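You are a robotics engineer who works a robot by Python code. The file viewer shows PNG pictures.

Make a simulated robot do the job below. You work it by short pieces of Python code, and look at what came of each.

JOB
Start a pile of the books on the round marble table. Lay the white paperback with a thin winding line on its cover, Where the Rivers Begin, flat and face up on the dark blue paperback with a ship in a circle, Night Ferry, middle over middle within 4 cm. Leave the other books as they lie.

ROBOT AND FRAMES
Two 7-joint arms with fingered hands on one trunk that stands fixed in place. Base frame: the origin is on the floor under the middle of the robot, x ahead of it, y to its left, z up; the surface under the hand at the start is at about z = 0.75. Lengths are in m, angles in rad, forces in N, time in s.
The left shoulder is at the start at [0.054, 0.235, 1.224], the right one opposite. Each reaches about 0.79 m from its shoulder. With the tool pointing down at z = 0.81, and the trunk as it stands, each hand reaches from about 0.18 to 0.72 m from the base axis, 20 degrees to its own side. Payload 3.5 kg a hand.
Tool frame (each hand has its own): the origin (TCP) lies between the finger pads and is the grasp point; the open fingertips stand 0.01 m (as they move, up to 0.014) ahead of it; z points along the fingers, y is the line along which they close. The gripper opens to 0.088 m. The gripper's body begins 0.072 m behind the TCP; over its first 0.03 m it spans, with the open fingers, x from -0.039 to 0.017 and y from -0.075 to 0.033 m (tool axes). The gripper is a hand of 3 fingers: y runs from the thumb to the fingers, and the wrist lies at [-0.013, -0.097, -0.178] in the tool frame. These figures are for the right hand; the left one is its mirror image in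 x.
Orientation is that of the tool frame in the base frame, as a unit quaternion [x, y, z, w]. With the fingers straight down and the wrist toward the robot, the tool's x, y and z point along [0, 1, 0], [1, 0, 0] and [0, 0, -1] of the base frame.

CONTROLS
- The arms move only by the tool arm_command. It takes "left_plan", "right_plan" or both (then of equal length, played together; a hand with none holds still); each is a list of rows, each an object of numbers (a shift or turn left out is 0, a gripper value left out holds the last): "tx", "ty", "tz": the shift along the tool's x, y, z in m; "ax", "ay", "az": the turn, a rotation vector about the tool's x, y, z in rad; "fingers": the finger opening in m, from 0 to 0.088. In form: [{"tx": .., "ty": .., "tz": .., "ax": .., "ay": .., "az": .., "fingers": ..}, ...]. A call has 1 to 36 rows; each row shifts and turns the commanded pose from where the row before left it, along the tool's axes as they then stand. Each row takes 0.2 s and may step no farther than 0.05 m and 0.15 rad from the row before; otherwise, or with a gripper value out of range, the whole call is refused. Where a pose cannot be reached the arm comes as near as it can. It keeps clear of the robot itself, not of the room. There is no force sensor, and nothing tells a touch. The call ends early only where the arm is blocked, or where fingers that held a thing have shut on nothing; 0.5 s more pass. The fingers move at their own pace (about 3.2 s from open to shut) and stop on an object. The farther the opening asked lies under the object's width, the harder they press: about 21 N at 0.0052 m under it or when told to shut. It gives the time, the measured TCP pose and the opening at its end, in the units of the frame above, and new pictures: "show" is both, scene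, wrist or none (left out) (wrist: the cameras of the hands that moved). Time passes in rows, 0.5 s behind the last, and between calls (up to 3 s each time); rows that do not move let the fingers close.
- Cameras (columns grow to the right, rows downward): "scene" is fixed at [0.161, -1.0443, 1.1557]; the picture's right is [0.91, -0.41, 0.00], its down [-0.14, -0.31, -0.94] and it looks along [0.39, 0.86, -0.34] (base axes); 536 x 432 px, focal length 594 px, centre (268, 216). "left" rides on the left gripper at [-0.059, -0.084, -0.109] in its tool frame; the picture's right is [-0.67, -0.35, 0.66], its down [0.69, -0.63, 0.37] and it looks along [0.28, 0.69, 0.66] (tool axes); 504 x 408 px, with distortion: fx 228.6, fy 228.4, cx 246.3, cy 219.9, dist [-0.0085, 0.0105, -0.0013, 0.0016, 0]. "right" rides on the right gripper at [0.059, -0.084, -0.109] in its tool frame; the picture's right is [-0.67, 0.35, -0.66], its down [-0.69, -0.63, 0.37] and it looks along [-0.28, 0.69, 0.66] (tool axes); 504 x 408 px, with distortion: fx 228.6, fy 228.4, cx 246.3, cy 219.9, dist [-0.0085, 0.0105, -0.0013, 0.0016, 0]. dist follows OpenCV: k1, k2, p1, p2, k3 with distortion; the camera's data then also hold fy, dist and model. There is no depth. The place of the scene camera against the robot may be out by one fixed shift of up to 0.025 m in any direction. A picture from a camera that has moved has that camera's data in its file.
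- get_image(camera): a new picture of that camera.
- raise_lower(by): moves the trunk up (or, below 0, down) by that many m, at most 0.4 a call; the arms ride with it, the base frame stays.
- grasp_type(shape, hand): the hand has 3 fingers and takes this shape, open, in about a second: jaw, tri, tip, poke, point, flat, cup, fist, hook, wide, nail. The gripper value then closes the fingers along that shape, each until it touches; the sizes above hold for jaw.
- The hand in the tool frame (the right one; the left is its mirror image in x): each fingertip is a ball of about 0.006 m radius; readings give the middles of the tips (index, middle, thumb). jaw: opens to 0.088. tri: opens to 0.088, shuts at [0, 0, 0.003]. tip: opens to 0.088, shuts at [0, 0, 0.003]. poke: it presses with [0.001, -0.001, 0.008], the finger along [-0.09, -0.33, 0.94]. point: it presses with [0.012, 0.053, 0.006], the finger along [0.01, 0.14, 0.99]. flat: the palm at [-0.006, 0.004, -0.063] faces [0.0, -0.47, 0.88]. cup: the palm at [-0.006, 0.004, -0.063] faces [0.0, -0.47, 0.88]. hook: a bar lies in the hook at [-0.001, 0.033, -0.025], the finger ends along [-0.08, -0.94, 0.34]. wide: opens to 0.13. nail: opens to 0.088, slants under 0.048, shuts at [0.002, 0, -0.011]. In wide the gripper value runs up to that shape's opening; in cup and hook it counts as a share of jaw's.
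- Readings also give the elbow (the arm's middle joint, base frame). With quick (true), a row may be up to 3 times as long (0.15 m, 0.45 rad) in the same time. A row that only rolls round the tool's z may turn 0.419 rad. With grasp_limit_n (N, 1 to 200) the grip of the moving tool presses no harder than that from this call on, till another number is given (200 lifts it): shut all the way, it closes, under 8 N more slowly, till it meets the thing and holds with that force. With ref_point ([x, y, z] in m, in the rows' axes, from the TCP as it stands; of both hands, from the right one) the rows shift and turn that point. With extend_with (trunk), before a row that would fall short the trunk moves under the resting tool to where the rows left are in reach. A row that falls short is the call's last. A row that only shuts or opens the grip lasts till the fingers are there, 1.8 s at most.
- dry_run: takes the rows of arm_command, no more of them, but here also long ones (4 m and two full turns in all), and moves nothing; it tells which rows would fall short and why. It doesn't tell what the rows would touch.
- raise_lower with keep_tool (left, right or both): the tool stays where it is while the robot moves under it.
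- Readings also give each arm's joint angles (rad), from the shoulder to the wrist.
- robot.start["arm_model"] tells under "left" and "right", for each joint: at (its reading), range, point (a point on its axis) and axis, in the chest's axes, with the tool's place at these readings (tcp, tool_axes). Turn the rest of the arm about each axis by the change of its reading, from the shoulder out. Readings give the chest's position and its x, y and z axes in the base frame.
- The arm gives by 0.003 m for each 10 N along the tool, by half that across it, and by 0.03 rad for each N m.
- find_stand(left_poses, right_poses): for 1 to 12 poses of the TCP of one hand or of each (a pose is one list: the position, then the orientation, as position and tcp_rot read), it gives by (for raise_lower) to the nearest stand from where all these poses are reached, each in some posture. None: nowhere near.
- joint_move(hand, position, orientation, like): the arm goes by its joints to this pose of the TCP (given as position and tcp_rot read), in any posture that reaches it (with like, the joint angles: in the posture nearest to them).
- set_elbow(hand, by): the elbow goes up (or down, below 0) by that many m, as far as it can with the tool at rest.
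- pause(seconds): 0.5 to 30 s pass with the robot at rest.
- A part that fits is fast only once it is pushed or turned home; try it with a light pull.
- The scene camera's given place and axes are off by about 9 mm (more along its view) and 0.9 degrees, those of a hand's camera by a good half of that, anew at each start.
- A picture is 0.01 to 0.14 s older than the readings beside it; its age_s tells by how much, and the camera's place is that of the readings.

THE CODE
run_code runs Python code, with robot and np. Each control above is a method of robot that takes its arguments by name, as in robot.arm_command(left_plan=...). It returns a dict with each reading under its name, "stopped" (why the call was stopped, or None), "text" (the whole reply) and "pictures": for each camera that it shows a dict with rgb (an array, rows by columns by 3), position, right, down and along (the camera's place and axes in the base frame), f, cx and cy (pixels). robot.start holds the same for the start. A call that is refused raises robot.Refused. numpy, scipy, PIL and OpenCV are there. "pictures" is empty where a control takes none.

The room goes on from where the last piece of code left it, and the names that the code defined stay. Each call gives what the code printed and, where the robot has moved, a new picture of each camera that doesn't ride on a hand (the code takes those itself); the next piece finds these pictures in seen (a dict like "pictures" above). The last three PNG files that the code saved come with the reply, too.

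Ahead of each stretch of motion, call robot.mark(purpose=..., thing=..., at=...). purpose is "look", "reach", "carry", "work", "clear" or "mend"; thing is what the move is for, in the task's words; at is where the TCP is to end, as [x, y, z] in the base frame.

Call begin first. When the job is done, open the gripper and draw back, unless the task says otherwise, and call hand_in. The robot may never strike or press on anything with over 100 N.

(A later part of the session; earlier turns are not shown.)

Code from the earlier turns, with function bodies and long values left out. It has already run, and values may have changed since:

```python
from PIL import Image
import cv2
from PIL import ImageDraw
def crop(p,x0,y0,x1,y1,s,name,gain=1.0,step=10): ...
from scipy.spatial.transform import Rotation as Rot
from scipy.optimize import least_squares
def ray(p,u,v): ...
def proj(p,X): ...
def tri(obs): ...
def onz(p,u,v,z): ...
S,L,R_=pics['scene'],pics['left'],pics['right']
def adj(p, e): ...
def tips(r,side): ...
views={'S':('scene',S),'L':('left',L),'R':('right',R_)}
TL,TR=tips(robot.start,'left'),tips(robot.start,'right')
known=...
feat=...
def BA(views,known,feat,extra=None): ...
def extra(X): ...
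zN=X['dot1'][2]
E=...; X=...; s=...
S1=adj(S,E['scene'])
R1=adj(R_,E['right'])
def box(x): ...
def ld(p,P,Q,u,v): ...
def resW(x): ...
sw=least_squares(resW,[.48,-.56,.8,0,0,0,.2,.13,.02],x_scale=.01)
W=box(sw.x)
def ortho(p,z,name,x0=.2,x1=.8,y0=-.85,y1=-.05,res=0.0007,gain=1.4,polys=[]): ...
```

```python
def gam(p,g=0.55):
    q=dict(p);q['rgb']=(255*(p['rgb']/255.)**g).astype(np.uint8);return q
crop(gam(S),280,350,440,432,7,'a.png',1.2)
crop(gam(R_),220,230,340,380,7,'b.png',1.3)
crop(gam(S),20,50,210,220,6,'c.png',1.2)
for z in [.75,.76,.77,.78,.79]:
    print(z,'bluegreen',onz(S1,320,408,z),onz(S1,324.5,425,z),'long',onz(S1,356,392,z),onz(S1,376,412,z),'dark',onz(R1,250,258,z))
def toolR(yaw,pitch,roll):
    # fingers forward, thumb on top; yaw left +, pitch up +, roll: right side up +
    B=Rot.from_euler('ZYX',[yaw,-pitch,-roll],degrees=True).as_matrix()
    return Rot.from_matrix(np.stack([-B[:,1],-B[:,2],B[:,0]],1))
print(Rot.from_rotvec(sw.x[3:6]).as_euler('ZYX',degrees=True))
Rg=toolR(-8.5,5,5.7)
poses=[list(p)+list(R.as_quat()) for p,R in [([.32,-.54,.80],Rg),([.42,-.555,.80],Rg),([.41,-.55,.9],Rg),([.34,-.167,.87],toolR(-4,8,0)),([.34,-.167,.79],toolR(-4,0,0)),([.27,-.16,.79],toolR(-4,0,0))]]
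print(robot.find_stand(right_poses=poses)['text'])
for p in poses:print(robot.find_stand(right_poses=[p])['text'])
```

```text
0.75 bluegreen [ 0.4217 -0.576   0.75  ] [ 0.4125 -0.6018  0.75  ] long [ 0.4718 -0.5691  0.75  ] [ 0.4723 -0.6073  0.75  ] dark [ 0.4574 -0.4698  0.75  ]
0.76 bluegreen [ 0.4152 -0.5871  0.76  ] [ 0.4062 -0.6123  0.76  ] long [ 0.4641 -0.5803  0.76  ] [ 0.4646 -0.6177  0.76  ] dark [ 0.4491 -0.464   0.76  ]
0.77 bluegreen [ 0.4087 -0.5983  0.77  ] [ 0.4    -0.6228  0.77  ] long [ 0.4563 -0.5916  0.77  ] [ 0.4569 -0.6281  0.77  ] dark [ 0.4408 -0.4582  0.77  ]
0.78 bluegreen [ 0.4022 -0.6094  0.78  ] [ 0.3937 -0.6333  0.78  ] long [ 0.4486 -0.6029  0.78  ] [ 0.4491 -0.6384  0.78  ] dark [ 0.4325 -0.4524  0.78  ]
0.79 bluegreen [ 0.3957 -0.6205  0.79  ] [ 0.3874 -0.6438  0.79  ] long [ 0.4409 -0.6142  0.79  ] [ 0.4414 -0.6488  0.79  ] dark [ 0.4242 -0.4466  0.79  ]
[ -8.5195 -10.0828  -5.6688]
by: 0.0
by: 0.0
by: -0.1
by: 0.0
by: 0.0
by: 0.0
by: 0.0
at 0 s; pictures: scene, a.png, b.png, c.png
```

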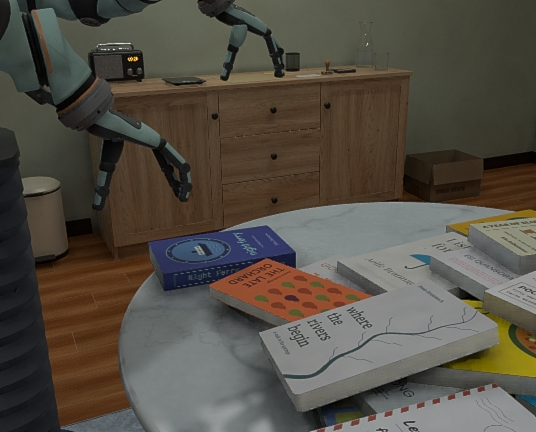

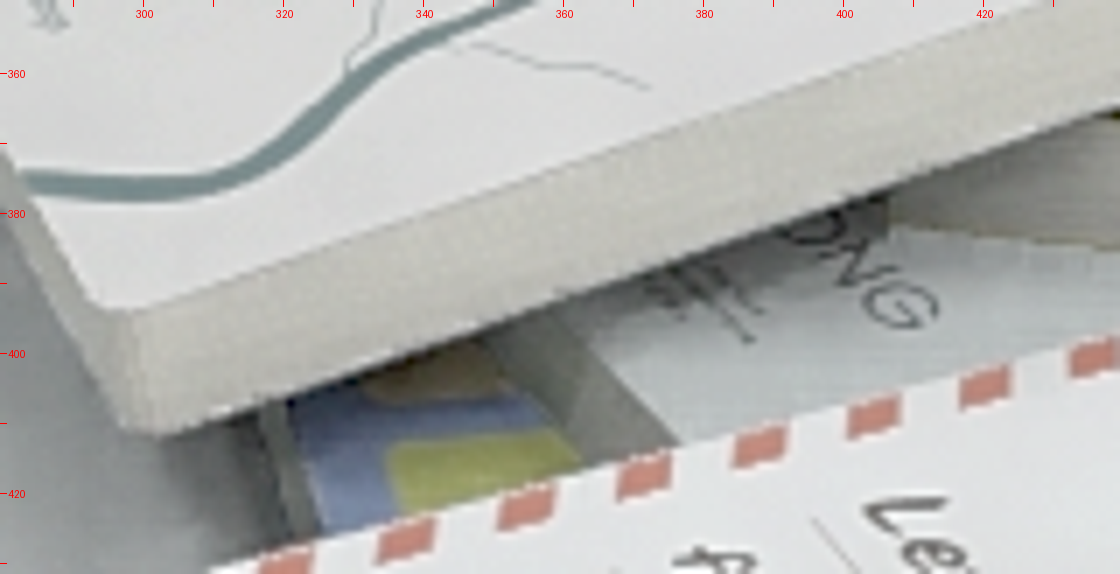

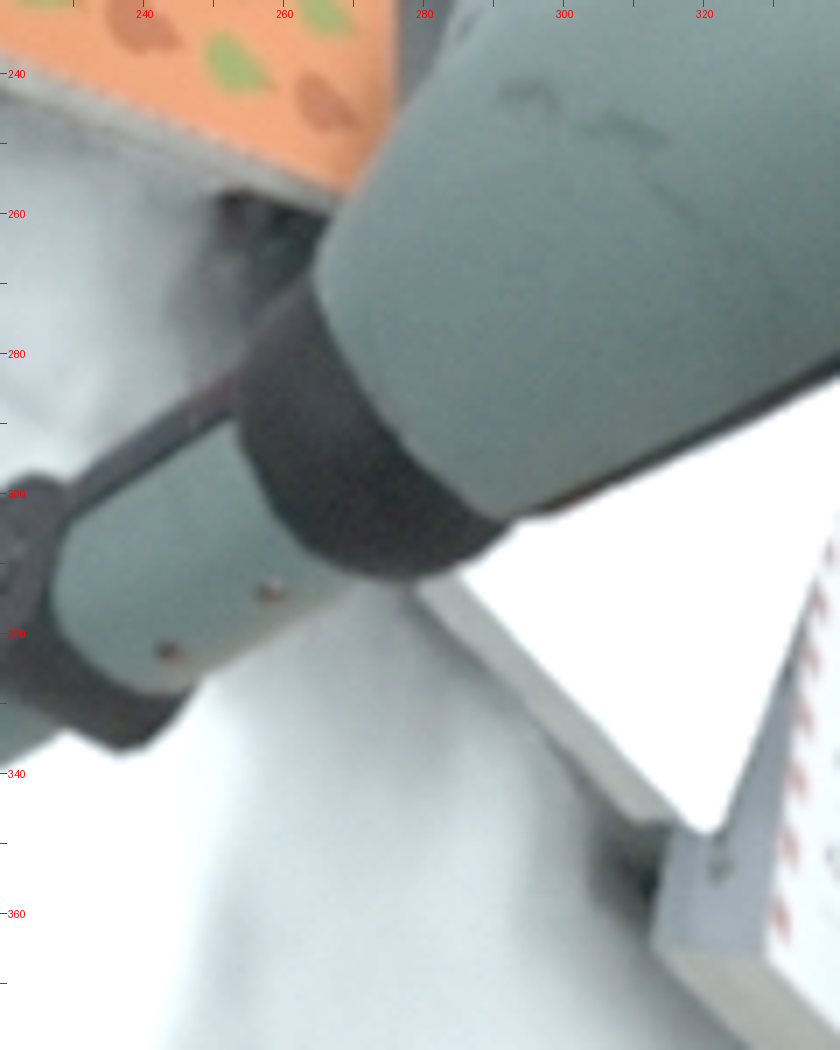

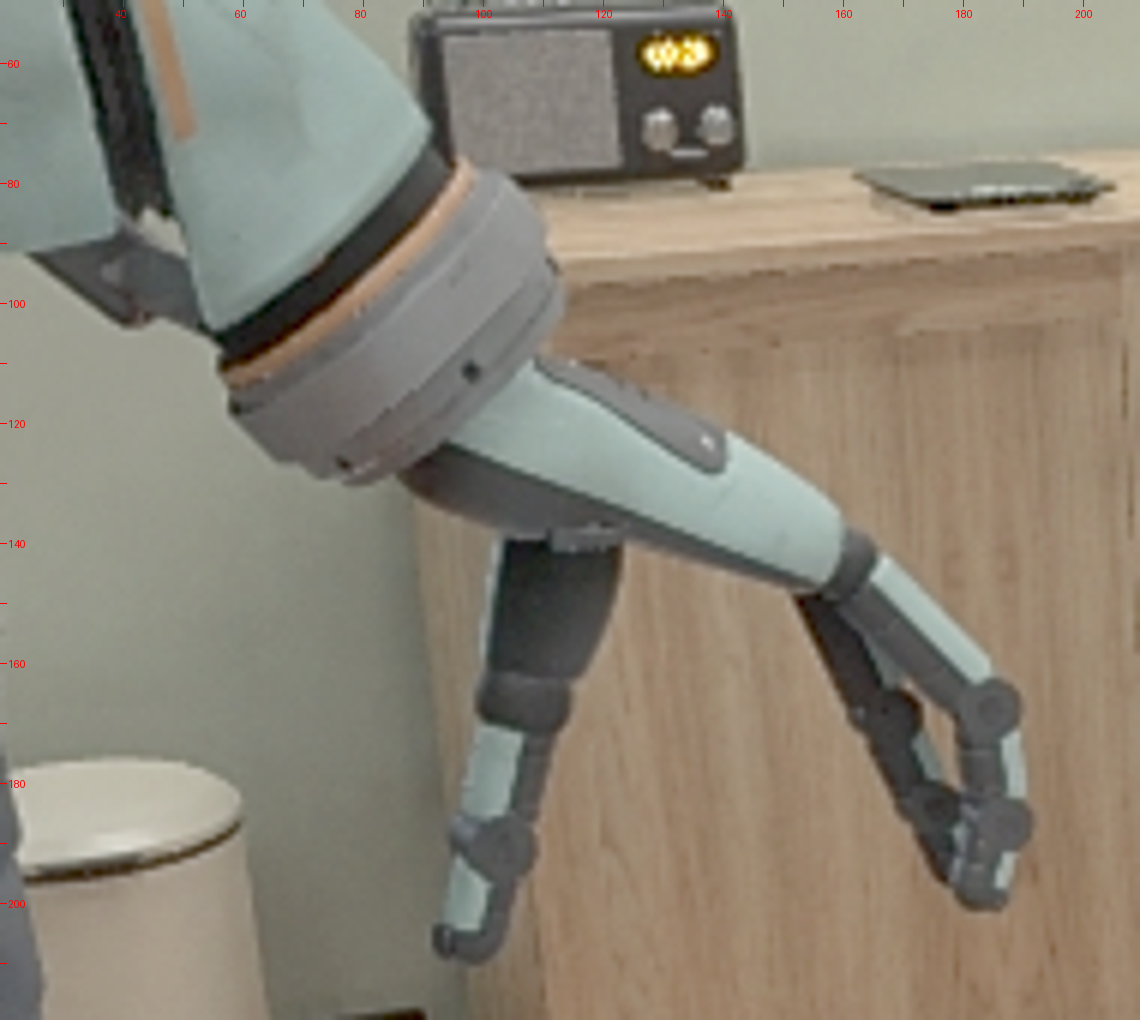

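```python
from scipy.spatial.transform import Slerp
def rows_from(p0,R0,poses,fingers=None):
    rows=[]
    for i,(p,R) in enumerate(poses):
        t=R0.inv().apply(np.array(p)-p0);a=(R0.inv()*R).as_rotvec()
        row=dict(zip(['tx','ty','tz','ax','ay','az'],map(float,np.r_[t,a])))
        if fingers is not None:
            f=fingers[i] if hasattr(fingers,'__len__') else fingers
            if f is not None:row['fingers']=float(f)
        rows.append(row);p0,R0=np.array(p),R
    return rows
p0=np.array(robot.start['right_position']);R0=Rot.from_quat(robot.start['right_tcp_rot'])
Rg=toolR(-8.5,3,5.7)
rv=(Rg*R0.inv()).as_rotvec();print(rv,np.linalg.norm(rv))
if rv@[.6,0,-.8]>0:
    n=np.linalg.norm(rv);rv=rv/n*(n-2*np.pi)
print(rv,np.linalg.norm(rv))
pre=np.array([.325,-.54,.81])
path=[(p0+(pre-p0)*np.array([s,s,s**2]),Rot.from_rotvec(rv*s)*R0) for s in np.linspace(0,1,9)[1:]]
path+=[([.42,-.555,.80],Rg),([.41,-.55,.86],toolR(-8.5,8,3)),([.37,-.35,.86],toolR(-6,8,0)),([.34,-.167,.84],toolR(-4,5,0)),([.34,-.167,.79],toolR(-4,0,0)),([.27,-.162,.79],toolR(-4,0,0))]
print(robot.dry_run(right_plan=rows_from(p0,R0,path))['text'])
am=robot.start['arm_model']['right']
def fk(q,r=robot.start):
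    C=np.array(r['chest axes']).T;cp=np.array(r['chest position'])
    Rr=np.eye(3);t=np.zeros(3);P=[]
    for i in range(7):
        a=np.array(am['axis'][i]);pt=np.array(am['point'][i]);P.append(cp+C@(Rr@pt+t))
        Ri=Rot.from_rotvec(a/np.linalg.norm(a)*(q[i]-am['at'][i])).as_matrix()
        t=t+Rr@(pt-Ri@pt);Rr=Rr@Ri
    return cp+C@(Rr@np.array(am['tcp'])+t),C@Rr@np.array(am['tool_axes']).T,np.array(P)
print(fk(am['at']))
def ik(p,R,q0):
    lo,hi=np.array(am['range']).T
    def f(q):
        a,M,_=fk(q);return np.r_[(a-p)*10,(Rot.from_matrix(M)*R.inv()).as_rotvec()*2,(q-q0)*.03]
    s=least_squares(f,np.clip(q0,lo+1e-4,hi-1e-4),bounds=(lo,hi));return s.x,np.linalg.norm(s.fun[:6])
q=np.array(am['at'])
for p,R in path:
    q,e=ik(np.array(p),R,q);print(np.array(p),q.round(2),round(e,3),fk(q)[2][[3,5]].round(2).tolist())
```

```text
[-2.239   0.2758  2.1408] 3.1099916107842764
[-2.239   0.2758  2.1408] 3.1099916107842764
right hand would fall short: row 5, 6, 7, 8, 9, 10, 11, 12, 13, 14 (row 5: joint 1, 2 at its end (1 is at the shoulder); short by 0.019 m and 0.244 rad; another posture of the arm reaches the last pose; with extend_with the robot looks for a place from which the rows are in reach)
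right fingertips at the last pose, as now bent (base frame): [[0.271, -0.167, 0.739], [0.273, -0.154, 0.738], [0.27, -0.162, 0.838]]
(array([ 0.2916, -0.3517,  0.9372]), array([[-0.0001,  1.    ,  0.0006],
       [ 1.    ,  0.0001, -0.0012],
       [-0.0013,  0.0005, -1.    ]]), array([[ 0.0322, -0.1727,  1.2088],
       [ 0.0198, -0.2387,  1.2143],
       [ 0.0087, -0.3273,  1.2278],
       [ 0.0074, -0.5395,  1.2446],
       [ 0.0792, -0.4976,  1.1968],
       [ 0.1945, -0.3641,  1.115 ],
       [ 0.2277, -0.3642,  1.0712]]))
[ 0.298  -0.3761  0.9377] [-0.73  1.82  0.22  2.48  0.75 -0.94  1.28] 0.0 [[0.04, -0.53, 1.28], [0.21, -0.36, 1.12]]
[ 0.3018 -0.3995  0.9316] [-0.82  2.02  0.21  2.46  0.59 -0.95  1.19] 0.0 [[0.08, -0.52, 1.31], [0.21, -0.36, 1.11]]
[ 0.3057 -0.4229  0.9215] [-0.98  2.19  0.23  2.42  0.4  -1.01  1.12] 0.0 [[0.12, -0.5, 1.33], [0.21, -0.36, 1.09]]
[ 0.3095 -0.4464  0.9073] [-1.15  2.33  0.23  2.36  0.23 -1.13  1.04] 0.0 [[0.16, -0.48, 1.32], [0.2, -0.37, 1.06]]
[ 0.3134 -0.4698  0.889 ] [-1.15  2.57  0.02  2.29  0.04 -1.17  1.07] 0.179 [[0.21, -0.44, 1.32], [0.19, -0.39, 1.04]]
[ 0.3173 -0.4932  0.8667] [-1.15  2.37 -0.    2.21 -0.17 -1.01  0.58] 0.453 [[0.17, -0.48, 1.32], [0.18, -0.43, 1.04]]
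[ 0.3211 -0.5166  0.8404] [-1.15  2.15 -0.    2.11 -0.44 -0.8   0.1 ] 0.716 [[0.11, -0.51, 1.31], [0.16, -0.47, 1.03]]
[ 0.325 -0.54   0.81 ] [-1.15  2.02 -0.    2.01 -0.69 -0.62 -0.27] 0.991 [[0.07, -0.52, 1.3], [0.15, -0.51, 1.02]]
[ 0.42  -0.555  0.8  ] [-1.15  2.46  0.    1.87 -0.51 -0.59  0.04] 1.268 [[0.19, -0.46, 1.32], [0.25, -0.5, 1.04]]
[ 0.41 -0.55  0.86] [-1.15  2.38  0.    1.9  -0.54 -0.78  0.11] 0.838 [[0.17, -0.48, 1.32], [0.23, -0.5, 1.04]]
[ 0.37 -0.35  0.86] [-1.15  2.57  0.16  2.32 -0.13 -1.08 -0.07] 0.925 [[0.21, -0.44, 1.33], [0.21, -0.36, 1.05]]
[ 0.34  -0.167  0.84 ] [-1.15  2.57  0.49  2.51  0.16 -0.93 -0.43] 1.608 [[0.22, -0.43, 1.33], [0.21, -0.27, 1.09]]
[ 0.34  -0.167  0.79 ] [-1.15  2.57  0.46  2.46  0.14 -0.76 -0.48] 1.869 [[0.22, -0.43, 1.33], [0.22, -0.28, 1.08]]
[ 0.27  -0.162  0.79 ] [-1.15  2.57  0.37  2.51  0.03 -0.74 -0.42] 1.944 [[0.22, -0.43, 1.33], [0.19, -0.29, 1.08]]
at 0 s; pictures: scene
```

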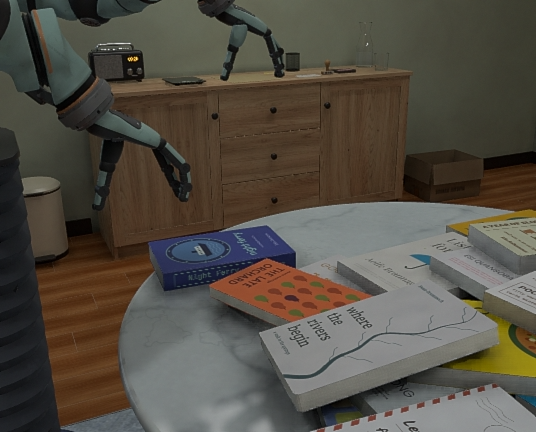

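```python
lo,hi=np.array(am['range']).T
rng=np.random.default_rng(0)
def ik2(p,R,q0):
    q=q0
    for _ in range(2):q,e=ik(np.array(p),R,q)
    return q,e
task=[(pre,Rg)]+path[8:]
for nm,(p,R) in [('pre',task[0]),('grasp',task[1]),('lift',task[2]),('place',task[5]),('back',task[6])]:
    sols=[]
    for k in range(30):
        q,e=ik2(p,R,rng.uniform(lo,hi))
        if e<0.01 and all(np.abs(q-s).max()>.3 for s in sols):sols.append(q)
    print(nm)
    for q in sorted(sols,key=lambda q:(q[5]>0,q[0])):print('  ',q.round(2),fk(q)[2][[3,5]].round(2).tolist(),round(min((q-lo).min(),(hi-q).min()),2))
```

```text
pre
   [-0.54  0.84  0.02  1.74  0.06 -0.23 -2.28] [[-0.1, -0.46, 1.04], [0.15, -0.49, 0.9]] 0.62
   [-0.53  0.96 -0.09  1.74 -0.39 -0.26 -1.71] [[-0.09, -0.48, 1.06], [0.15, -0.49, 0.9]] 0.62
   [-0.49  1.12 -0.26  1.74 -0.72 -0.38 -1.16] [[-0.06, -0.5, 1.09], [0.15, -0.49, 0.9]] 0.66
   [ 0.03 -0.12  1.15  1.77  1.2  -1.29  2.26] [[0.03, -0.23, 0.91], [0.15, -0.49, 0.9]] 0.28
   [ 0.28  1.52 -1.49  1.77 -0.71 -0.97 -0.29] [[0.07, -0.54, 1.17], [0.15, -0.49, 0.9]] 0.74
   [ 0.67 -0.12  2.    1.77  1.07 -1.82  1.94] [[0.19, -0.21, 0.95], [0.15, -0.49, 0.9]] 0.28
   [ 1.05  1.33 -2.57  1.75 -0.44 -1.39  0.16] [[0.18, -0.51, 1.18], [0.15, -0.49, 0.9]] 0.0
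   [ 1.05  0.22  2.57  1.75  0.76 -2.05  1.54] [[0.29, -0.28, 1.03], [0.15, -0.49, 0.9]] 0.0
   [ 2.79  2.52  2.55  1.61 -1.04 -0.55 -0.6 ] [[-0.01, -0.51, 1.13], [0.15, -0.49, 0.9]] 0.01
   [-0.53  0.92 -0.05  1.74  2.77  0.24  1.12] [[-0.09, -0.47, 1.05], [0.15, -0.49, 0.9]] 0.09
   [-0.53  0.76  0.08  1.74 -2.86  0.24  0.33] [[-0.1, -0.44, 1.03], [0.15, -0.49, 0.9]] 0.0
   [-0.5   0.56  0.26  1.74 -2.42  0.39 -0.38] [[-0.11, -0.4, 0.99], [0.15, -0.49, 0.9]] 0.45
   [-0.34  0.2   0.6   1.75 -2.37  0.78 -1.03] [[-0.07, -0.31, 0.93], [0.15, -0.49, 0.9]] 0.49
   [-0.24  1.41 -0.77  1.76  1.98  0.7   2.18] [[0.01, -0.53, 1.14], [0.15, -0.49, 0.9]] 0.76
   [ 0.29 -0.19  1.5   1.77 -2.86  1.52 -1.89] [[0.1, -0.21, 0.91], [0.15, -0.49, 0.9]] 0.0
   [ 1.05  1.33 -2.57  1.75  1.91  1.39  2.51] [[0.18, -0.51, 1.18], [0.15, -0.49, 0.9]] 0.0
   [ 1.05  0.22  2.57  1.75  2.52  2.05 -2.98] [[0.29, -0.28, 1.03], [0.15, -0.49, 0.9]] 0.0
   [2.97 2.42 2.27 1.6  1.82 0.7  2.33] [[0.02, -0.52, 1.15], [0.15, -0.49, 0.9]] 0.0
grasp
   [-0.2   0.92 -0.16  1.49  0.17 -0.26 -2.28] [[-0.01, -0.48, 1.02], [0.24, -0.51, 0.89]] 0.72
   [-0.19  0.6   0.2   1.49  0.88 -0.45  3.  ] [[-0.02, -0.42, 0.97], [0.24, -0.51, 0.89]] 0.0
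   [-0.04  1.22 -0.65  1.5  -0.62 -0.4  -1.03] [[0.04, -0.52, 1.09], [0.24, -0.51, 0.89]] 1.01
   [ 0.23 -0.    1.11  1.51  1.01 -1.14  2.25] [[0.09, -0.26, 0.91], [0.24, -0.51, 0.89]] 0.4
   [ 0.62  1.39 -1.68  1.52 -0.66 -0.79 -0.29] [[0.13, -0.52, 1.15], [0.24, -0.51, 0.89]] 0.88
   [ 0.8  -0.03  1.95  1.52  0.8  -1.52  1.81] [[0.23, -0.23, 0.97], [0.24, -0.51, 0.89]] 0.37
   [ 0.93  1.33 -2.16  1.51 -0.57 -0.96 -0.05] [[0.18, -0.51, 1.17], [0.24, -0.51, 0.89]] 0.41
   [ 1.15  0.28  2.57  1.5   0.45 -1.63  1.33] [[0.31, -0.29, 1.06], [0.24, -0.51, 0.89]] 0.0
   [ 1.15  1.18 -2.57  1.5  -0.43 -1.14  0.19] [[0.22, -0.48, 1.17], [0.24, -0.51, 0.89]] 0.0
   [-0.21  0.84 -0.07  1.49 -2.86  0.28  0.39] [[-0.01, -0.46, 1.01], [0.24, -0.51, 0.89]] 0.0
   [-0.13  1.11 -0.44  1.5   2.53  0.32  1.59] [[0.02, -0.51, 1.06], [0.24, -0.51, 0.89]] 0.33
   [ 0.3  -0.03  1.21  1.52 -2.81  1.2  -1.6 ] [[0.11, -0.25, 0.92], [0.24, -0.51, 0.89]] 0.05
   [ 0.49  1.4  -1.5   1.52  2.08  0.73  2.39] [[0.12, -0.52, 1.14], [0.24, -0.51, 0.89]] 0.61
   [ 0.86  1.35 -2.05  1.51  2.06  0.92  2.55] [[0.17, -0.51, 1.16], [0.24, -0.51, 0.89]] 0.46
   [ 0.99  0.09  2.26  1.51  2.84  1.61 -2.51] [[0.28, -0.25, 1.02], [0.24, -0.51, 0.89]] 0.03
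lift
   [-0.33  1.   -0.07  1.69  0.03 -0.27 -2.03] [[-0.03, -0.49, 1.05], [0.23, -0.5, 0.93]] 0.82
   [-0.32  1.09 -0.16  1.69 -0.25 -0.29 -1.66] [[-0.02, -0.5, 1.07], [0.23, -0.5, 0.93]] 0.83
   [-0.29  1.19 -0.29  1.69 -0.49 -0.35 -1.27] [[-0.01, -0.52, 1.09], [0.23, -0.5, 0.93]] 0.82
   [-0.17  0.33  0.55  1.7   1.09 -0.78  2.73] [[-0.02, -0.35, 0.93], [0.23, -0.5, 0.93]] 0.27
   [ 0.04  0.07  0.89  1.71  1.12 -1.11  2.51] [[0.04, -0.28, 0.91], [0.23, -0.5, 0.93]] 0.48
   [ 0.08  1.49 -0.95  1.71 -0.72 -0.66 -0.52] [[0.06, -0.54, 1.16], [0.23, -0.5, 0.93]] 0.8
   [ 0.34  1.54 -1.3   1.72 -0.71 -0.77 -0.36] [[0.09, -0.54, 1.18], [0.23, -0.5, 0.93]] 0.79
   [ 0.45 -0.11  1.44  1.72  1.07 -1.5   2.25] [[0.15, -0.23, 0.93], [0.23, -0.5, 0.93]] 0.3
   [ 0.8   1.54 -1.9   1.72 -0.66 -0.95 -0.14] [[0.13, -0.53, 1.2], [0.23, -0.5, 0.93]] 0.66
   [-0.3   0.68  0.23  1.69 -2.5   0.44 -0.19] [[-0.05, -0.43, 0.99], [0.23, -0.5, 0.93]] 0.36
   [ 0.01  1.47 -0.84  1.71  2.1   0.62  2.24] [[0.05, -0.54, 1.15], [0.23, -0.5, 0.93]] 0.76
   [ 0.35 -0.09  1.31  1.72 -2.86  1.42 -1.64] [[0.12, -0.24, 0.92], [0.23, -0.5, 0.93]] 0.0
   [ 0.96  0.    2.11  1.71  2.86  1.83 -2.39] [[0.27, -0.23, 1.01], [0.23, -0.5, 0.93]] 0.0
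   [ 1.08  1.47 -2.28  1.71  1.96  1.08  2.57] [[0.16, -0.52, 1.21], [0.23, -0.5, 0.93]] 0.29
place
   [-0.15  0.48 -0.85  2.01 -0.38 -1.23 -1.57] [[-0.02, -0.36, 0.94], [0.16, -0.14, 0.89]] 0.5
   [ 0.46  0.73 -1.54  2.03  0.03 -1.77 -0.77] [[0.15, -0.41, 0.99], [0.16, -0.14, 0.89]] 0.48
   [ 1.37  0.19 -2.57  2.    0.9  -2.08  0.52] [[0.33, -0.21, 1.11], [0.16, -0.14, 0.89]] 0.0
   [-0.63 -0.4  -0.21  1.99  2.8   0.51 -0.35] [[-0.11, -0.11, 0.97], [0.16, -0.14, 0.89]] 0.0
   [-0.16  0.47 -0.84  2.01  2.08  1.22  0.88] [[-0.02, -0.36, 0.93], [0.16, -0.14, 0.89]] 0.5
   [ 0.26  0.71 -1.31  2.03  2.05  1.62  1.16] [[0.1, -0.41, 0.97], [0.16, -0.14, 0.89]] 0.49
back
   [-0.91 -0.4  -0.3   2.05  0.11 -0.34  2.75] [[-0.16, -0.09, 1.02], [0.09, -0.14, 0.89]] 0.0
   [-0.8  -0.14 -0.43  2.06 -0.52 -0.45 -2.64] [[-0.17, -0.17, 0.99], [0.09, -0.14, 0.89]] 0.26
   [-0.49  0.35 -0.75  2.08 -0.67 -0.98 -1.75] [[-0.12, -0.31, 0.96], [0.09, -0.14, 0.89]] 0.44
   [-0.05  0.66 -1.22  2.09 -0.39 -1.55 -1.14] [[0.01, -0.4, 0.95], [0.09, -0.14, 0.89]] 0.42
   [ 0.57  0.67 -1.87  2.1   0.18 -2.14 -0.37] [[0.18, -0.39, 0.99], [0.09, -0.14, 0.89]] 0.42
   [ 1.23  0.12 -2.57  2.07  1.15 -2.47  0.79] [[0.31, -0.2, 1.06], [0.09, -0.14, 0.89]] 0.0
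   [ 0.19  0.71 -1.47  2.1   1.83  1.78  1.16] [[0.07, -0.41, 0.96], [0.09, -0.14, 0.89]] 0.42
at 0 s; pictures: none, as the robot has not moved
```

```python
pre=np.array([.30,-.535,.85]);Rpre=toolR(-8.5,0,5.7)
qa=np.array(am['at'])
qb,e=ik2(pre,Rpre,np.array([-0.45,1.2,-0.38,1.75,-0.78,-0.45,-0.95]));print(qb,e)
hp=np.array([[0,.062,.009],[0,-.057,.009],[0,.062,-.04],[.059,-.084,-.109]])
for s in np.linspace(0,1,11):
    a,M,P=fk(qa+(qb-qa)*s);print(round(s,1),a,(a+hp@M.T).round(3).tolist())
# would rows along this path do?
a0,M0,_=fk(qa)
pp=[]
for s in np.linspace(0,1,27)[1:]:
    a,M,_=fk(qa+(qb-qa)*s);pp.append((a+(p0-a0)*(1-s),Rot.from_matrix(M)))
print(robot.dry_run(right_plan=rows_from(p0,R0,pp+task))['text'])
q=qb
for p,R in task:
    q,e=ik2(np.array(p),R,q);print(np.array(p),q.round(2),round(e,3),fk(q)[2][[3,5]].round(2).tolist())
```

```text
[-0.6399  1.39   -0.2882  1.9368 -0.6299 -0.5553 -0.9401] 1.3322351589199142e-06
0.0 [ 0.2916 -0.3517  0.9372] [[0.354, -0.352, 0.928], [0.235, -0.352, 0.928], [0.354, -0.352, 0.977], [0.207, -0.293, 1.046]]
0.1 [ 0.3018 -0.3838  0.9271] [[0.363, -0.374, 0.92], [0.247, -0.396, 0.916], [0.36, -0.364, 0.968], [0.201, -0.321, 1.018]]
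0.2 [ 0.3098 -0.4157  0.9182] [[0.369, -0.396, 0.91], [0.258, -0.44, 0.91], [0.361, -0.377, 0.955], [0.195, -0.355, 0.992]]
0.3 [ 0.3157 -0.4462  0.9109] [[0.37, -0.419, 0.898], [0.27, -0.481, 0.909], [0.358, -0.392, 0.937], [0.189, -0.392, 0.969]]
0.4 [ 0.3195 -0.4739  0.9049] [[0.369, -0.441, 0.885], [0.281, -0.516, 0.912], [0.35, -0.408, 0.916], [0.184, -0.431, 0.952]]
0.5 [ 0.3216 -0.4975  0.8996] [[0.364, -0.462, 0.87], [0.291, -0.543, 0.919], [0.34, -0.426, 0.893], [0.18, -0.47, 0.94]]
0.6 [ 0.3218 -0.5162  0.8941] [[0.356, -0.482, 0.854], [0.301, -0.56, 0.925], [0.326, -0.447, 0.869], [0.178, -0.505, 0.934]]
0.7 [ 0.3201 -0.5292  0.8875] [[0.347, -0.501, 0.838], [0.308, -0.566, 0.93], [0.311, -0.469, 0.846], [0.178, -0.534, 0.933]]
0.8 [ 0.3163 -0.5364  0.8785] [[0.335, -0.518, 0.822], [0.314, -0.563, 0.93], [0.294, -0.492, 0.824], [0.179, -0.555, 0.936]]
0.9 [ 0.3098 -0.5381  0.8663] [[0.322, -0.532, 0.805], [0.315, -0.55, 0.923], [0.276, -0.515, 0.805], [0.182, -0.567, 0.939]]
1.0 [ 0.3   -0.535  0.85 ] [[0.308, -0.542, 0.788], [0.31, -0.531, 0.907], [0.26, -0.535, 0.788], [0.185, -0.569, 0.939]]
every row is in reach
right fingertips at the last pose, as now bent (base frame): [[0.271, -0.167, 0.739], [0.273, -0.153, 0.738], [0.27, -0.162, 0.838]]
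[ 0.325 -0.54   0.81 ] [-0.45  1.21 -0.38  1.74 -0.79 -0.47 -0.96] 0.0 [[-0.05, -0.52, 1.11], [0.15, -0.49, 0.9]]
[ 0.42  -0.555  0.8  ] [-0.06  1.19 -0.6   1.5  -0.59 -0.38 -1.1 ] 0.0 [[0.03, -0.51, 1.08], [0.24, -0.51, 0.89]]
[ 0.41 -0.55  0.86] [-0.23  1.28 -0.42  1.69 -0.62 -0.42 -1.01] 0.0 [[0.0, -0.53, 1.11], [0.23, -0.5, 0.93]]
[ 0.37 -0.35  0.86] [-0.22  1.05 -0.61  2.16 -0.34 -0.97 -1.3 ] 0.0 [[-0.01, -0.49, 1.05], [0.18, -0.32, 0.93]]
[ 0.34  -0.167  0.84 ] [-0.14  0.53 -0.89  2.15 -0.4  -1.34 -1.53] 0.0 [[-0.01, -0.37, 0.94], [0.16, -0.14, 0.92]]
[ 0.34  -0.167  0.79 ] [-0.11  0.51 -0.9   2.02 -0.36 -1.28 -1.51] 0.0 [[-0.01, -0.37, 0.94], [0.16, -0.14, 0.89]]
[ 0.27  -0.162  0.79 ] [-0.27  0.54 -0.99  2.09 -0.54 -1.3  -1.42] 0.0 [[-0.06, -0.37, 0.95], [0.09, -0.14, 0.89]]
at 0 s; pictures: scene
```

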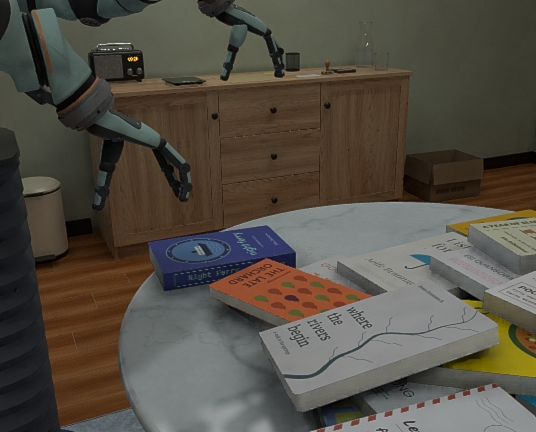

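```python
pre=np.array([.325,-.539,.812]);Rpre=toolR(-8.5,0,5.7)
qb,e=ik2(pre,Rpre,np.array([-0.45,1.2,-0.38,1.75,-0.78,-0.45,-0.95]))
def ease(n,k=3):
    w=np.ones(n)
    for i in range(min(k,n//2)):w[i]=w[-1-i]=(i+1)/(k+1)
    return np.cumsum(w)/w.sum()
pp=[];ss=ease(27,2)
for s in ss:
    a,M,_=fk(qa+(qb-qa)*s);pp.append((a+(p0-a0)*(1-s),Rot.from_matrix(M)))
rows=rows_from(p0,R0,pp,[max(.042,.088-.046*(i+1)/14) for i in range(len(pp))])
print(max(np.linalg.norm([r['ax'],r['ay'],r['az']]) for r in rows))
for p,R in pp[::3]:print(p,(p+R.apply([0,.04,.009])).round(3))
d=robot.dry_run(right_plan=rows_from(p0,R0,pp+task[1:]))['text'];print(d)
if 'every row is in reach' in d:
    robot.mark(purpose='reach',thing='white paperback Where the Rivers Begin',at=pre.tolist())
    r1=robot.arm_command(right_plan=rows,show='both');print(r1['text'])
    r1=robot.get_image(camera='right')|{k:v for k,v in r1.items() if k!='pictures'}
    crop(r1['pictures']['right'],0,0,504,408,2,'a.png',1.3,20)
```

```text
0.13854099708522769
[ 0.2962 -0.3574  0.9382] [ 0.336 -0.357  0.93 ]
[ 0.3112 -0.3956  0.9265] [ 0.351 -0.389  0.92 ]
[ 0.3235 -0.4375  0.9144] [ 0.362 -0.425  0.906]
[ 0.3316 -0.4758  0.9032] [ 0.367 -0.458  0.891]
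[ 0.3363 -0.5077  0.8924] [ 0.367 -0.488  0.874]
[ 0.3383 -0.5312  0.8806] [ 0.364 -0.512  0.854]
[ 0.3379 -0.5449  0.866 ] [ 0.357 -0.53   0.833]
[ 0.3349 -0.5485  0.8468] [ 0.349 -0.541  0.809]
[ 0.3283 -0.5427  0.8218] [ 0.338 -0.545  0.782]
every row is in reach
right fingertips at the last pose, as now bent (base frame): [[0.271, -0.167, 0.739], [0.273, -0.153, 0.738], [0.27, -0.162, 0.838]]
time: 6.7
left_position: [0.5506, -0.1049, 1.0481]
left_tcp_rot: [0.707, 0.708, 0.0, -0.001]
left_finger_gap: 0.0876
left_shape: jaw
left_fingertips: [[-0.0049, 0.0492, 0.0012], [0.0087, 0.0505, 0.0028], [-0.0005, -0.0502, 0.001]]
left_joint angles: [1.47, 0.138, -0.962, 1.225, 1.255, -1.929, 1.824]
left_elbow: [0.345, 0.1708, 1.1713]
right_position: [0.3266, -0.5389, 0.8105]
right_tcp_rot: [0.489, -0.512, 0.557, -0.434]
right_finger_gap: 0.0417
right_shape: jaw
right_fingertips: [[0.0048, 0.0266, 0.003], [-0.0087, 0.0267, 0.003], [0.0001, -0.0271, 0.0027]]
right_joint angles: [-0.15, 1.478, -0.902, 1.798, -0.705, -0.73, -0.6]
right_elbow: [0.0241, -0.5386, 1.1558]
right joints allow a turn about the tool's z of: [0.175, -4.014]
trunk travel left (down, up): [-0.286, 0.168]
chest position: [-0.005, -0.0024, 1.2153]
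chest axes: [[0.9969, 0.0002, -0.0789], [0.0, 1.0, 0.0022], [0.0789, -0.0022, 0.9969]]
at 7 s; pictures: scene, a.png
```

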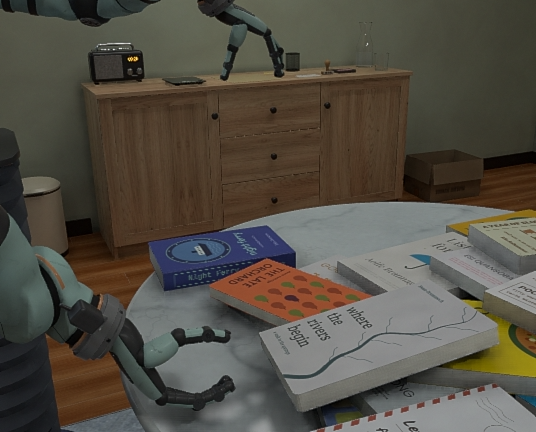

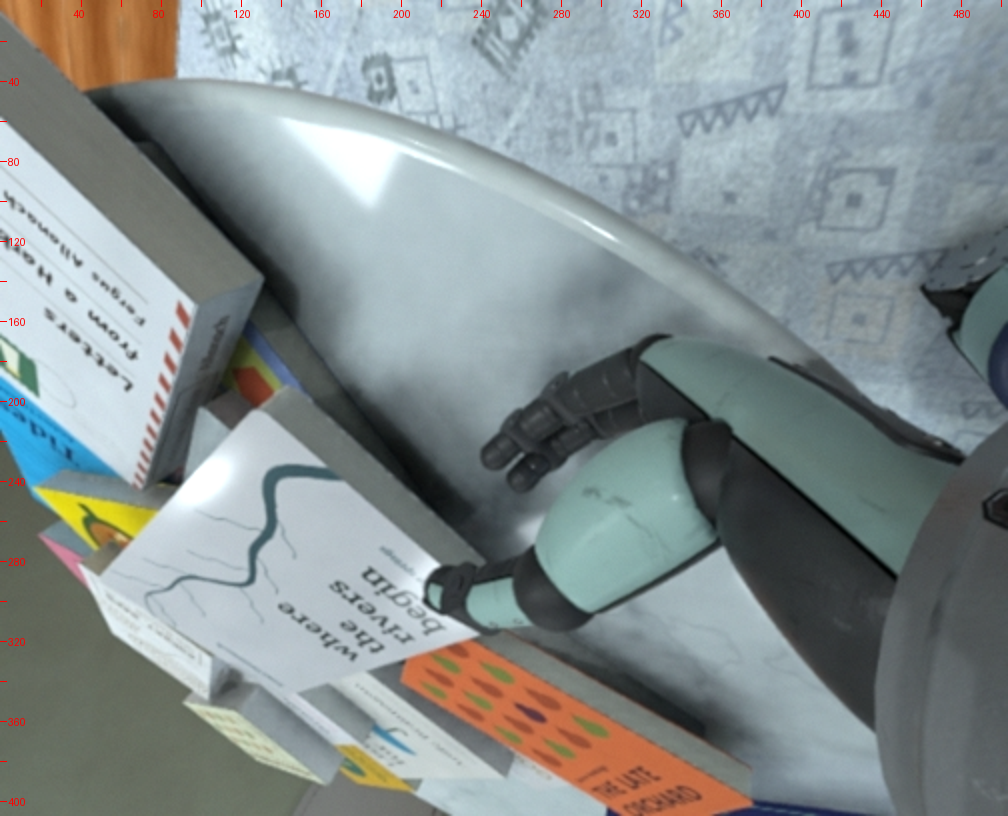

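```python
R2=r1['pictures']['right'];S2=seen['scene']
crop(gam(R2,.7),30,130,290,370,4,'a.png',1.1)
crop(gam(S2,.7),100,310,320,432,5,'b.png',1.2)
R2a=adj(R2,E['right'])
for k in W:print(k,proj(R2a,W[k]))
T=tips(r1,'right');print(T,proj(S1,T),proj(R2a,T))
```

```text
A [[258.1864 322.0984]]
B [[131.9563 214.586 ]]
C [[ 51.3518 298.6049]]
D [[143.6367 356.7142]]
Ab [[261.6961 303.9536]]
Bb [[147.0416 201.2837]]
Cb [[ 64.9776 286.0172]]
Db [[151.1829 343.1119]]
[[ 0.3284 -0.5467  0.7845]
 [ 0.3304 -0.5334  0.7831]
 [ 0.3297 -0.5367  0.8375]] [[228.1922 388.8431]
 [225.4393 382.5411]
 [224.2128 339.5842]] [[248.6136 233.3156]
 [260.72   245.0286]
 [223.5971 301.136 ]]
at 7 s; pictures: a.png, b.png
```

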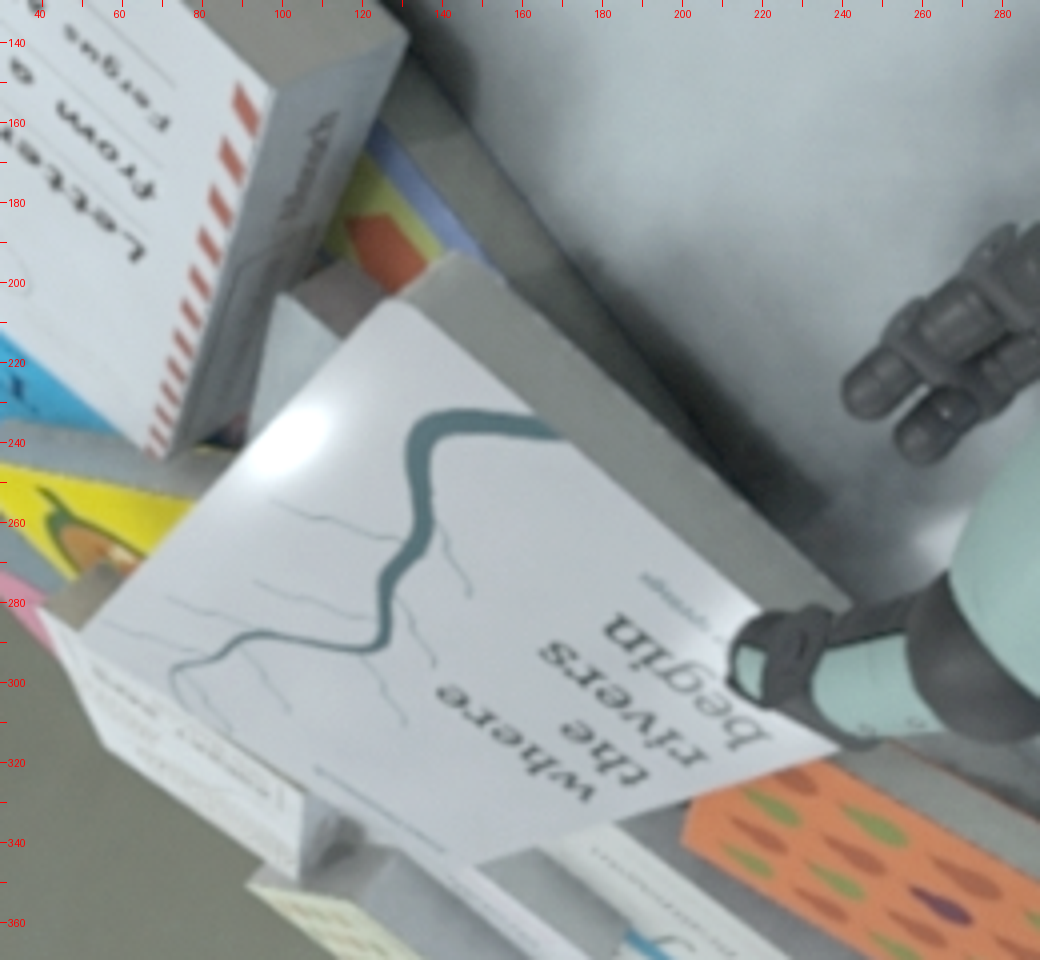

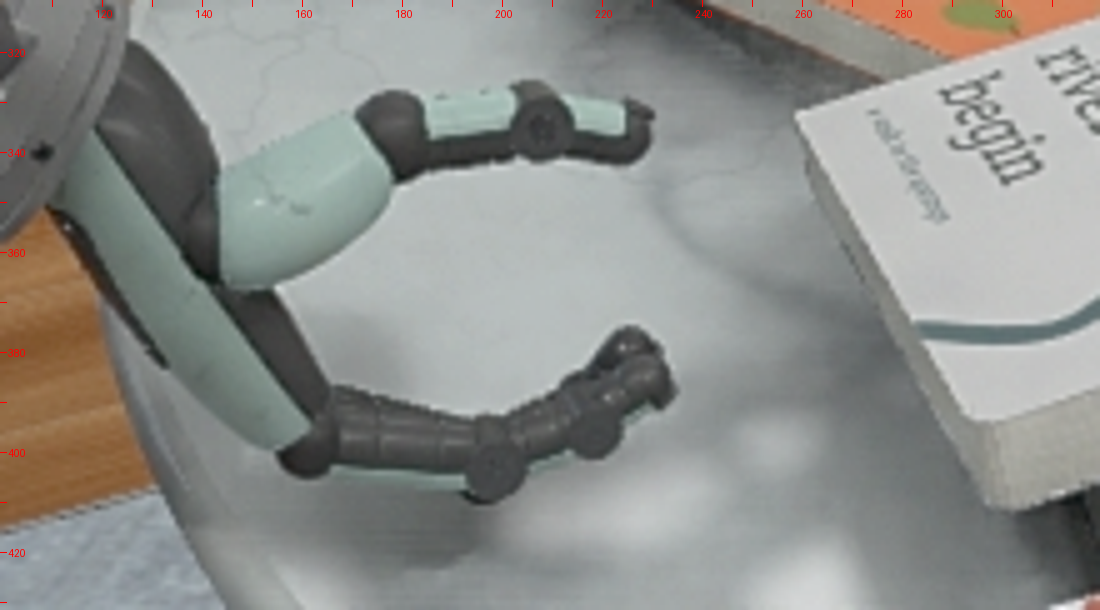

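```python
views['R2']=('right',R2)
known2=known+[('S',T[0],228.5,385),('S',T[1],225.3,379),('S',T[2],224.8,337.3),('R2',T[0],246.3,227.3),('R2',T[1],260,238.5)]
known2=[k for k in known2 if k[0]!='R2']
feat2=dict(feat)
feat2['river']=feat['river']+[('R2',169.5,237)]
feat2['purple']=feat['purple']+[('R2',265.5,356)]
feat2['green']=feat['green']+[('R2',249.5,335.7)]
feat2['OR_b']=feat['OR_b']+[('R2',377,402)]
feat2['A']=[('S',258.2,331.8)]
feat2.pop('A')
feat2['B']=[('S',295.5,395.3),('R',320.8,350),('R2',129.3,201.3)]
feat2['Bb']=[('S',299,412.5),('R',311,347.5),('R2',143,189.5)]
feat2['C']=[('S',498.5,324.7),('R2',47.5,289)]
feat2['D']=[('S',426,278),('R2',143,346.5)]
feat2['bend']=[('S',385.7,332.3),('R2',123.5,290.3)]
feat2['let']=[('R',329.5,365.5),('R2',97.5,152)]
feat2['letb']=[('R',312.5,364.5),('R2',131.5,138)]
ex=lambda X:list((lambda zs:(zs-zs.mean())/0.001)(np.array([X[n][2] for n in ['NF_fl','NF_fr','NF_nr','dot1','dot2','dot3','dot4']])))
E,X,s=BA(views,known2,feat2,ex)
print(E);print(np.round(s.fun,1))
for n in X:print(n,X[n])
S1=adj(S,E['scene']);R1=adj(R_,E['right']);R2a=adj(R2,E['right'])
print({k:v for k,v in R2.items() if k!='rgb'})
Rm=Rot.from_quat(r1['right_tcp_rot']);print(Rm.inv().apply([R2['position']-r1['right_position'],R2['right'],R2['down'],R2['along']]), (Rm.inv()*Rpre).as_rotvec())
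print(R0.inv().apply([R_['position']-p0,R_['right'],R_['down'],R_['along']]))
```

```text
{'scene': array([-0.0063, -0.0094, -0.011 , -0.0034, -0.0042,  0.0165]), 'left': array([-0.0011, -0.0028,  0.0075, -0.0093, -0.0031,  0.0027]), 'right': array([ 0.0002,  0.0014, -0.0041, -0.012 ,  0.0028,  0.0031])}
[ 2.6 -0.7 -0.6 -0.3 -0.4  0.3  0.5  0.2 -0.8 -0.1 -0.2 -0.2 -0.4 -1.3
 -0.7 -2.   0.4 -4.8 -0.2 -0.3 -0.2 -1.   0.3 -1.   0.8 -1.1 -0.3 -1.5
  0.4 -0.2  0.   0.4  0.1  0.1 -0.3  0.3 -0.1 -0.1  0.2 -0.1 -0.4  0.6
  0.2 -0.3  0.5 -0.3 -0.3  0.3 -0.7  0.5  0.  -0.2  0.2 -0.3 -0.2  0.2
  0.2 -0.2  0.  -0.6 -0.1 -0.3  0.1  0.1  0.2  0.1 -0.1  0.  -0.1  0.1
  0.1 -0.1 -1.5 -1.2  0.3 -0.4 -0.1 -0.8  0.1 -0.5 -0.   0.1  0.1 -0.3
 17.2 14.5  0.7  0.5 53.8 16.   0.3  0.1 -0.5  0.8 -0.1  0.4  0.  -0.
 -0.   0.   0.2  0.1  0.3  1.   1.5 -0.5 -0.1  0.3  0.4  0.1 -0.2  0.
 -0.3 -0.3 -0.1  0.4 -0.   0.1  0.1  0.   0.3 -0.5  0.1  0.1 -0.6  0.4
 -1.   0.8 -0.6 -1.5 -0.8  0.3  0.1  0.2  1.1  0.1  0.4  0.2  0.  -0.7
  0.1 -0.8  0.1  0.6 -0.   0.6 -0.   1.5 -0.2  1.3 -0.7  0.1 -0.2  0.1
 -0.2  0.  -0.1  0.  -0.6 -0.9 -0.8 -0.3 -0.4  1.6 -0.4 -0.9  1.9 -1.5
 -0.5  0.4  0.1  0.5 -1.  -2.   0.5  0.5 -0.   0.1  0.2  0.1 -0.2 -0.2
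  0.2]
NF_fl [ 0.5667 -0.1171  0.7776]
NF_fr [ 0.5576 -0.2514  0.7777]
NF_nr [ 0.3399 -0.2362  0.7778]
NF_nrb [ 0.34   -0.2368  0.7494]
dot1 [ 0.448  -0.1363  0.7777]
dot2 [ 0.4638 -0.1615  0.7774]
dot3 [ 0.4613 -0.1912  0.7775]
dot4 [ 0.3907 -0.1324  0.7778]
OR_a [ 0.4979 -0.268   0.785 ]
OR_b [ 0.3841 -0.3168  0.7853]
purple [ 0.4739 -0.4023  0.7848]
green [ 0.4512 -0.3917  0.7682]
river [ 0.3724 -0.5863  0.8072]
listen [ 0.5888 -0.3307  0.786 ]
listen2 [ 0.8269 -0.3134  0.7856]
good [ 0.6283 -0.2699  0.7653]
yellow [ 0.8433 -0.2808  0.7836]
yellow2 [ 1.0314 -0.2818  0.7861]
umb [ 0.7005 -0.3628  0.7855]
B [ 0.3668 -0.6257  0.8105]
Bb [ 0.37   -0.6283  0.7918]
C [ 0.5831 -0.66    0.8506]
D [ 0.6083 -0.5151  0.8332]
bend [ 0.4972 -0.5874  0.8233]
let [ 0.3598 -0.666   0.8012]
letb [ 0.3595 -0.6659  0.7687]
{'position': array([ 0.2095, -0.575 ,  0.9005]), 'right': array([-0.5571,  0.7209, -0.4123]), 'down': array([0.4718, 0.6834, 0.5571]), 'along': array([ 0.6833,  0.1159, -0.7209]), 'f': 228.6, 'cx': 246.3, 'cy': 219.9, 'fy': 228.4, 'dist': array([-0.0085,  0.0105, -0.0013,  0.0016,  0.    ]), 'model': 'radial', 'age_s': 0.051}
[[ 0.0615 -0.084  -0.1108]
 [-0.6702  0.3485 -0.6552]
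 [-0.6852 -0.63    0.3655]
 [-0.2855  0.694   0.661 ]] [0.0025 0.0022 0.001 ]
[[ 0.0562 -0.0843 -0.1091]
 [-0.6684  0.3505 -0.656 ]
 [-0.6869 -0.629   0.364 ]
 [-0.285   0.694   0.6612]]
at 7 s; pictures: none, as the robot has not moved
```

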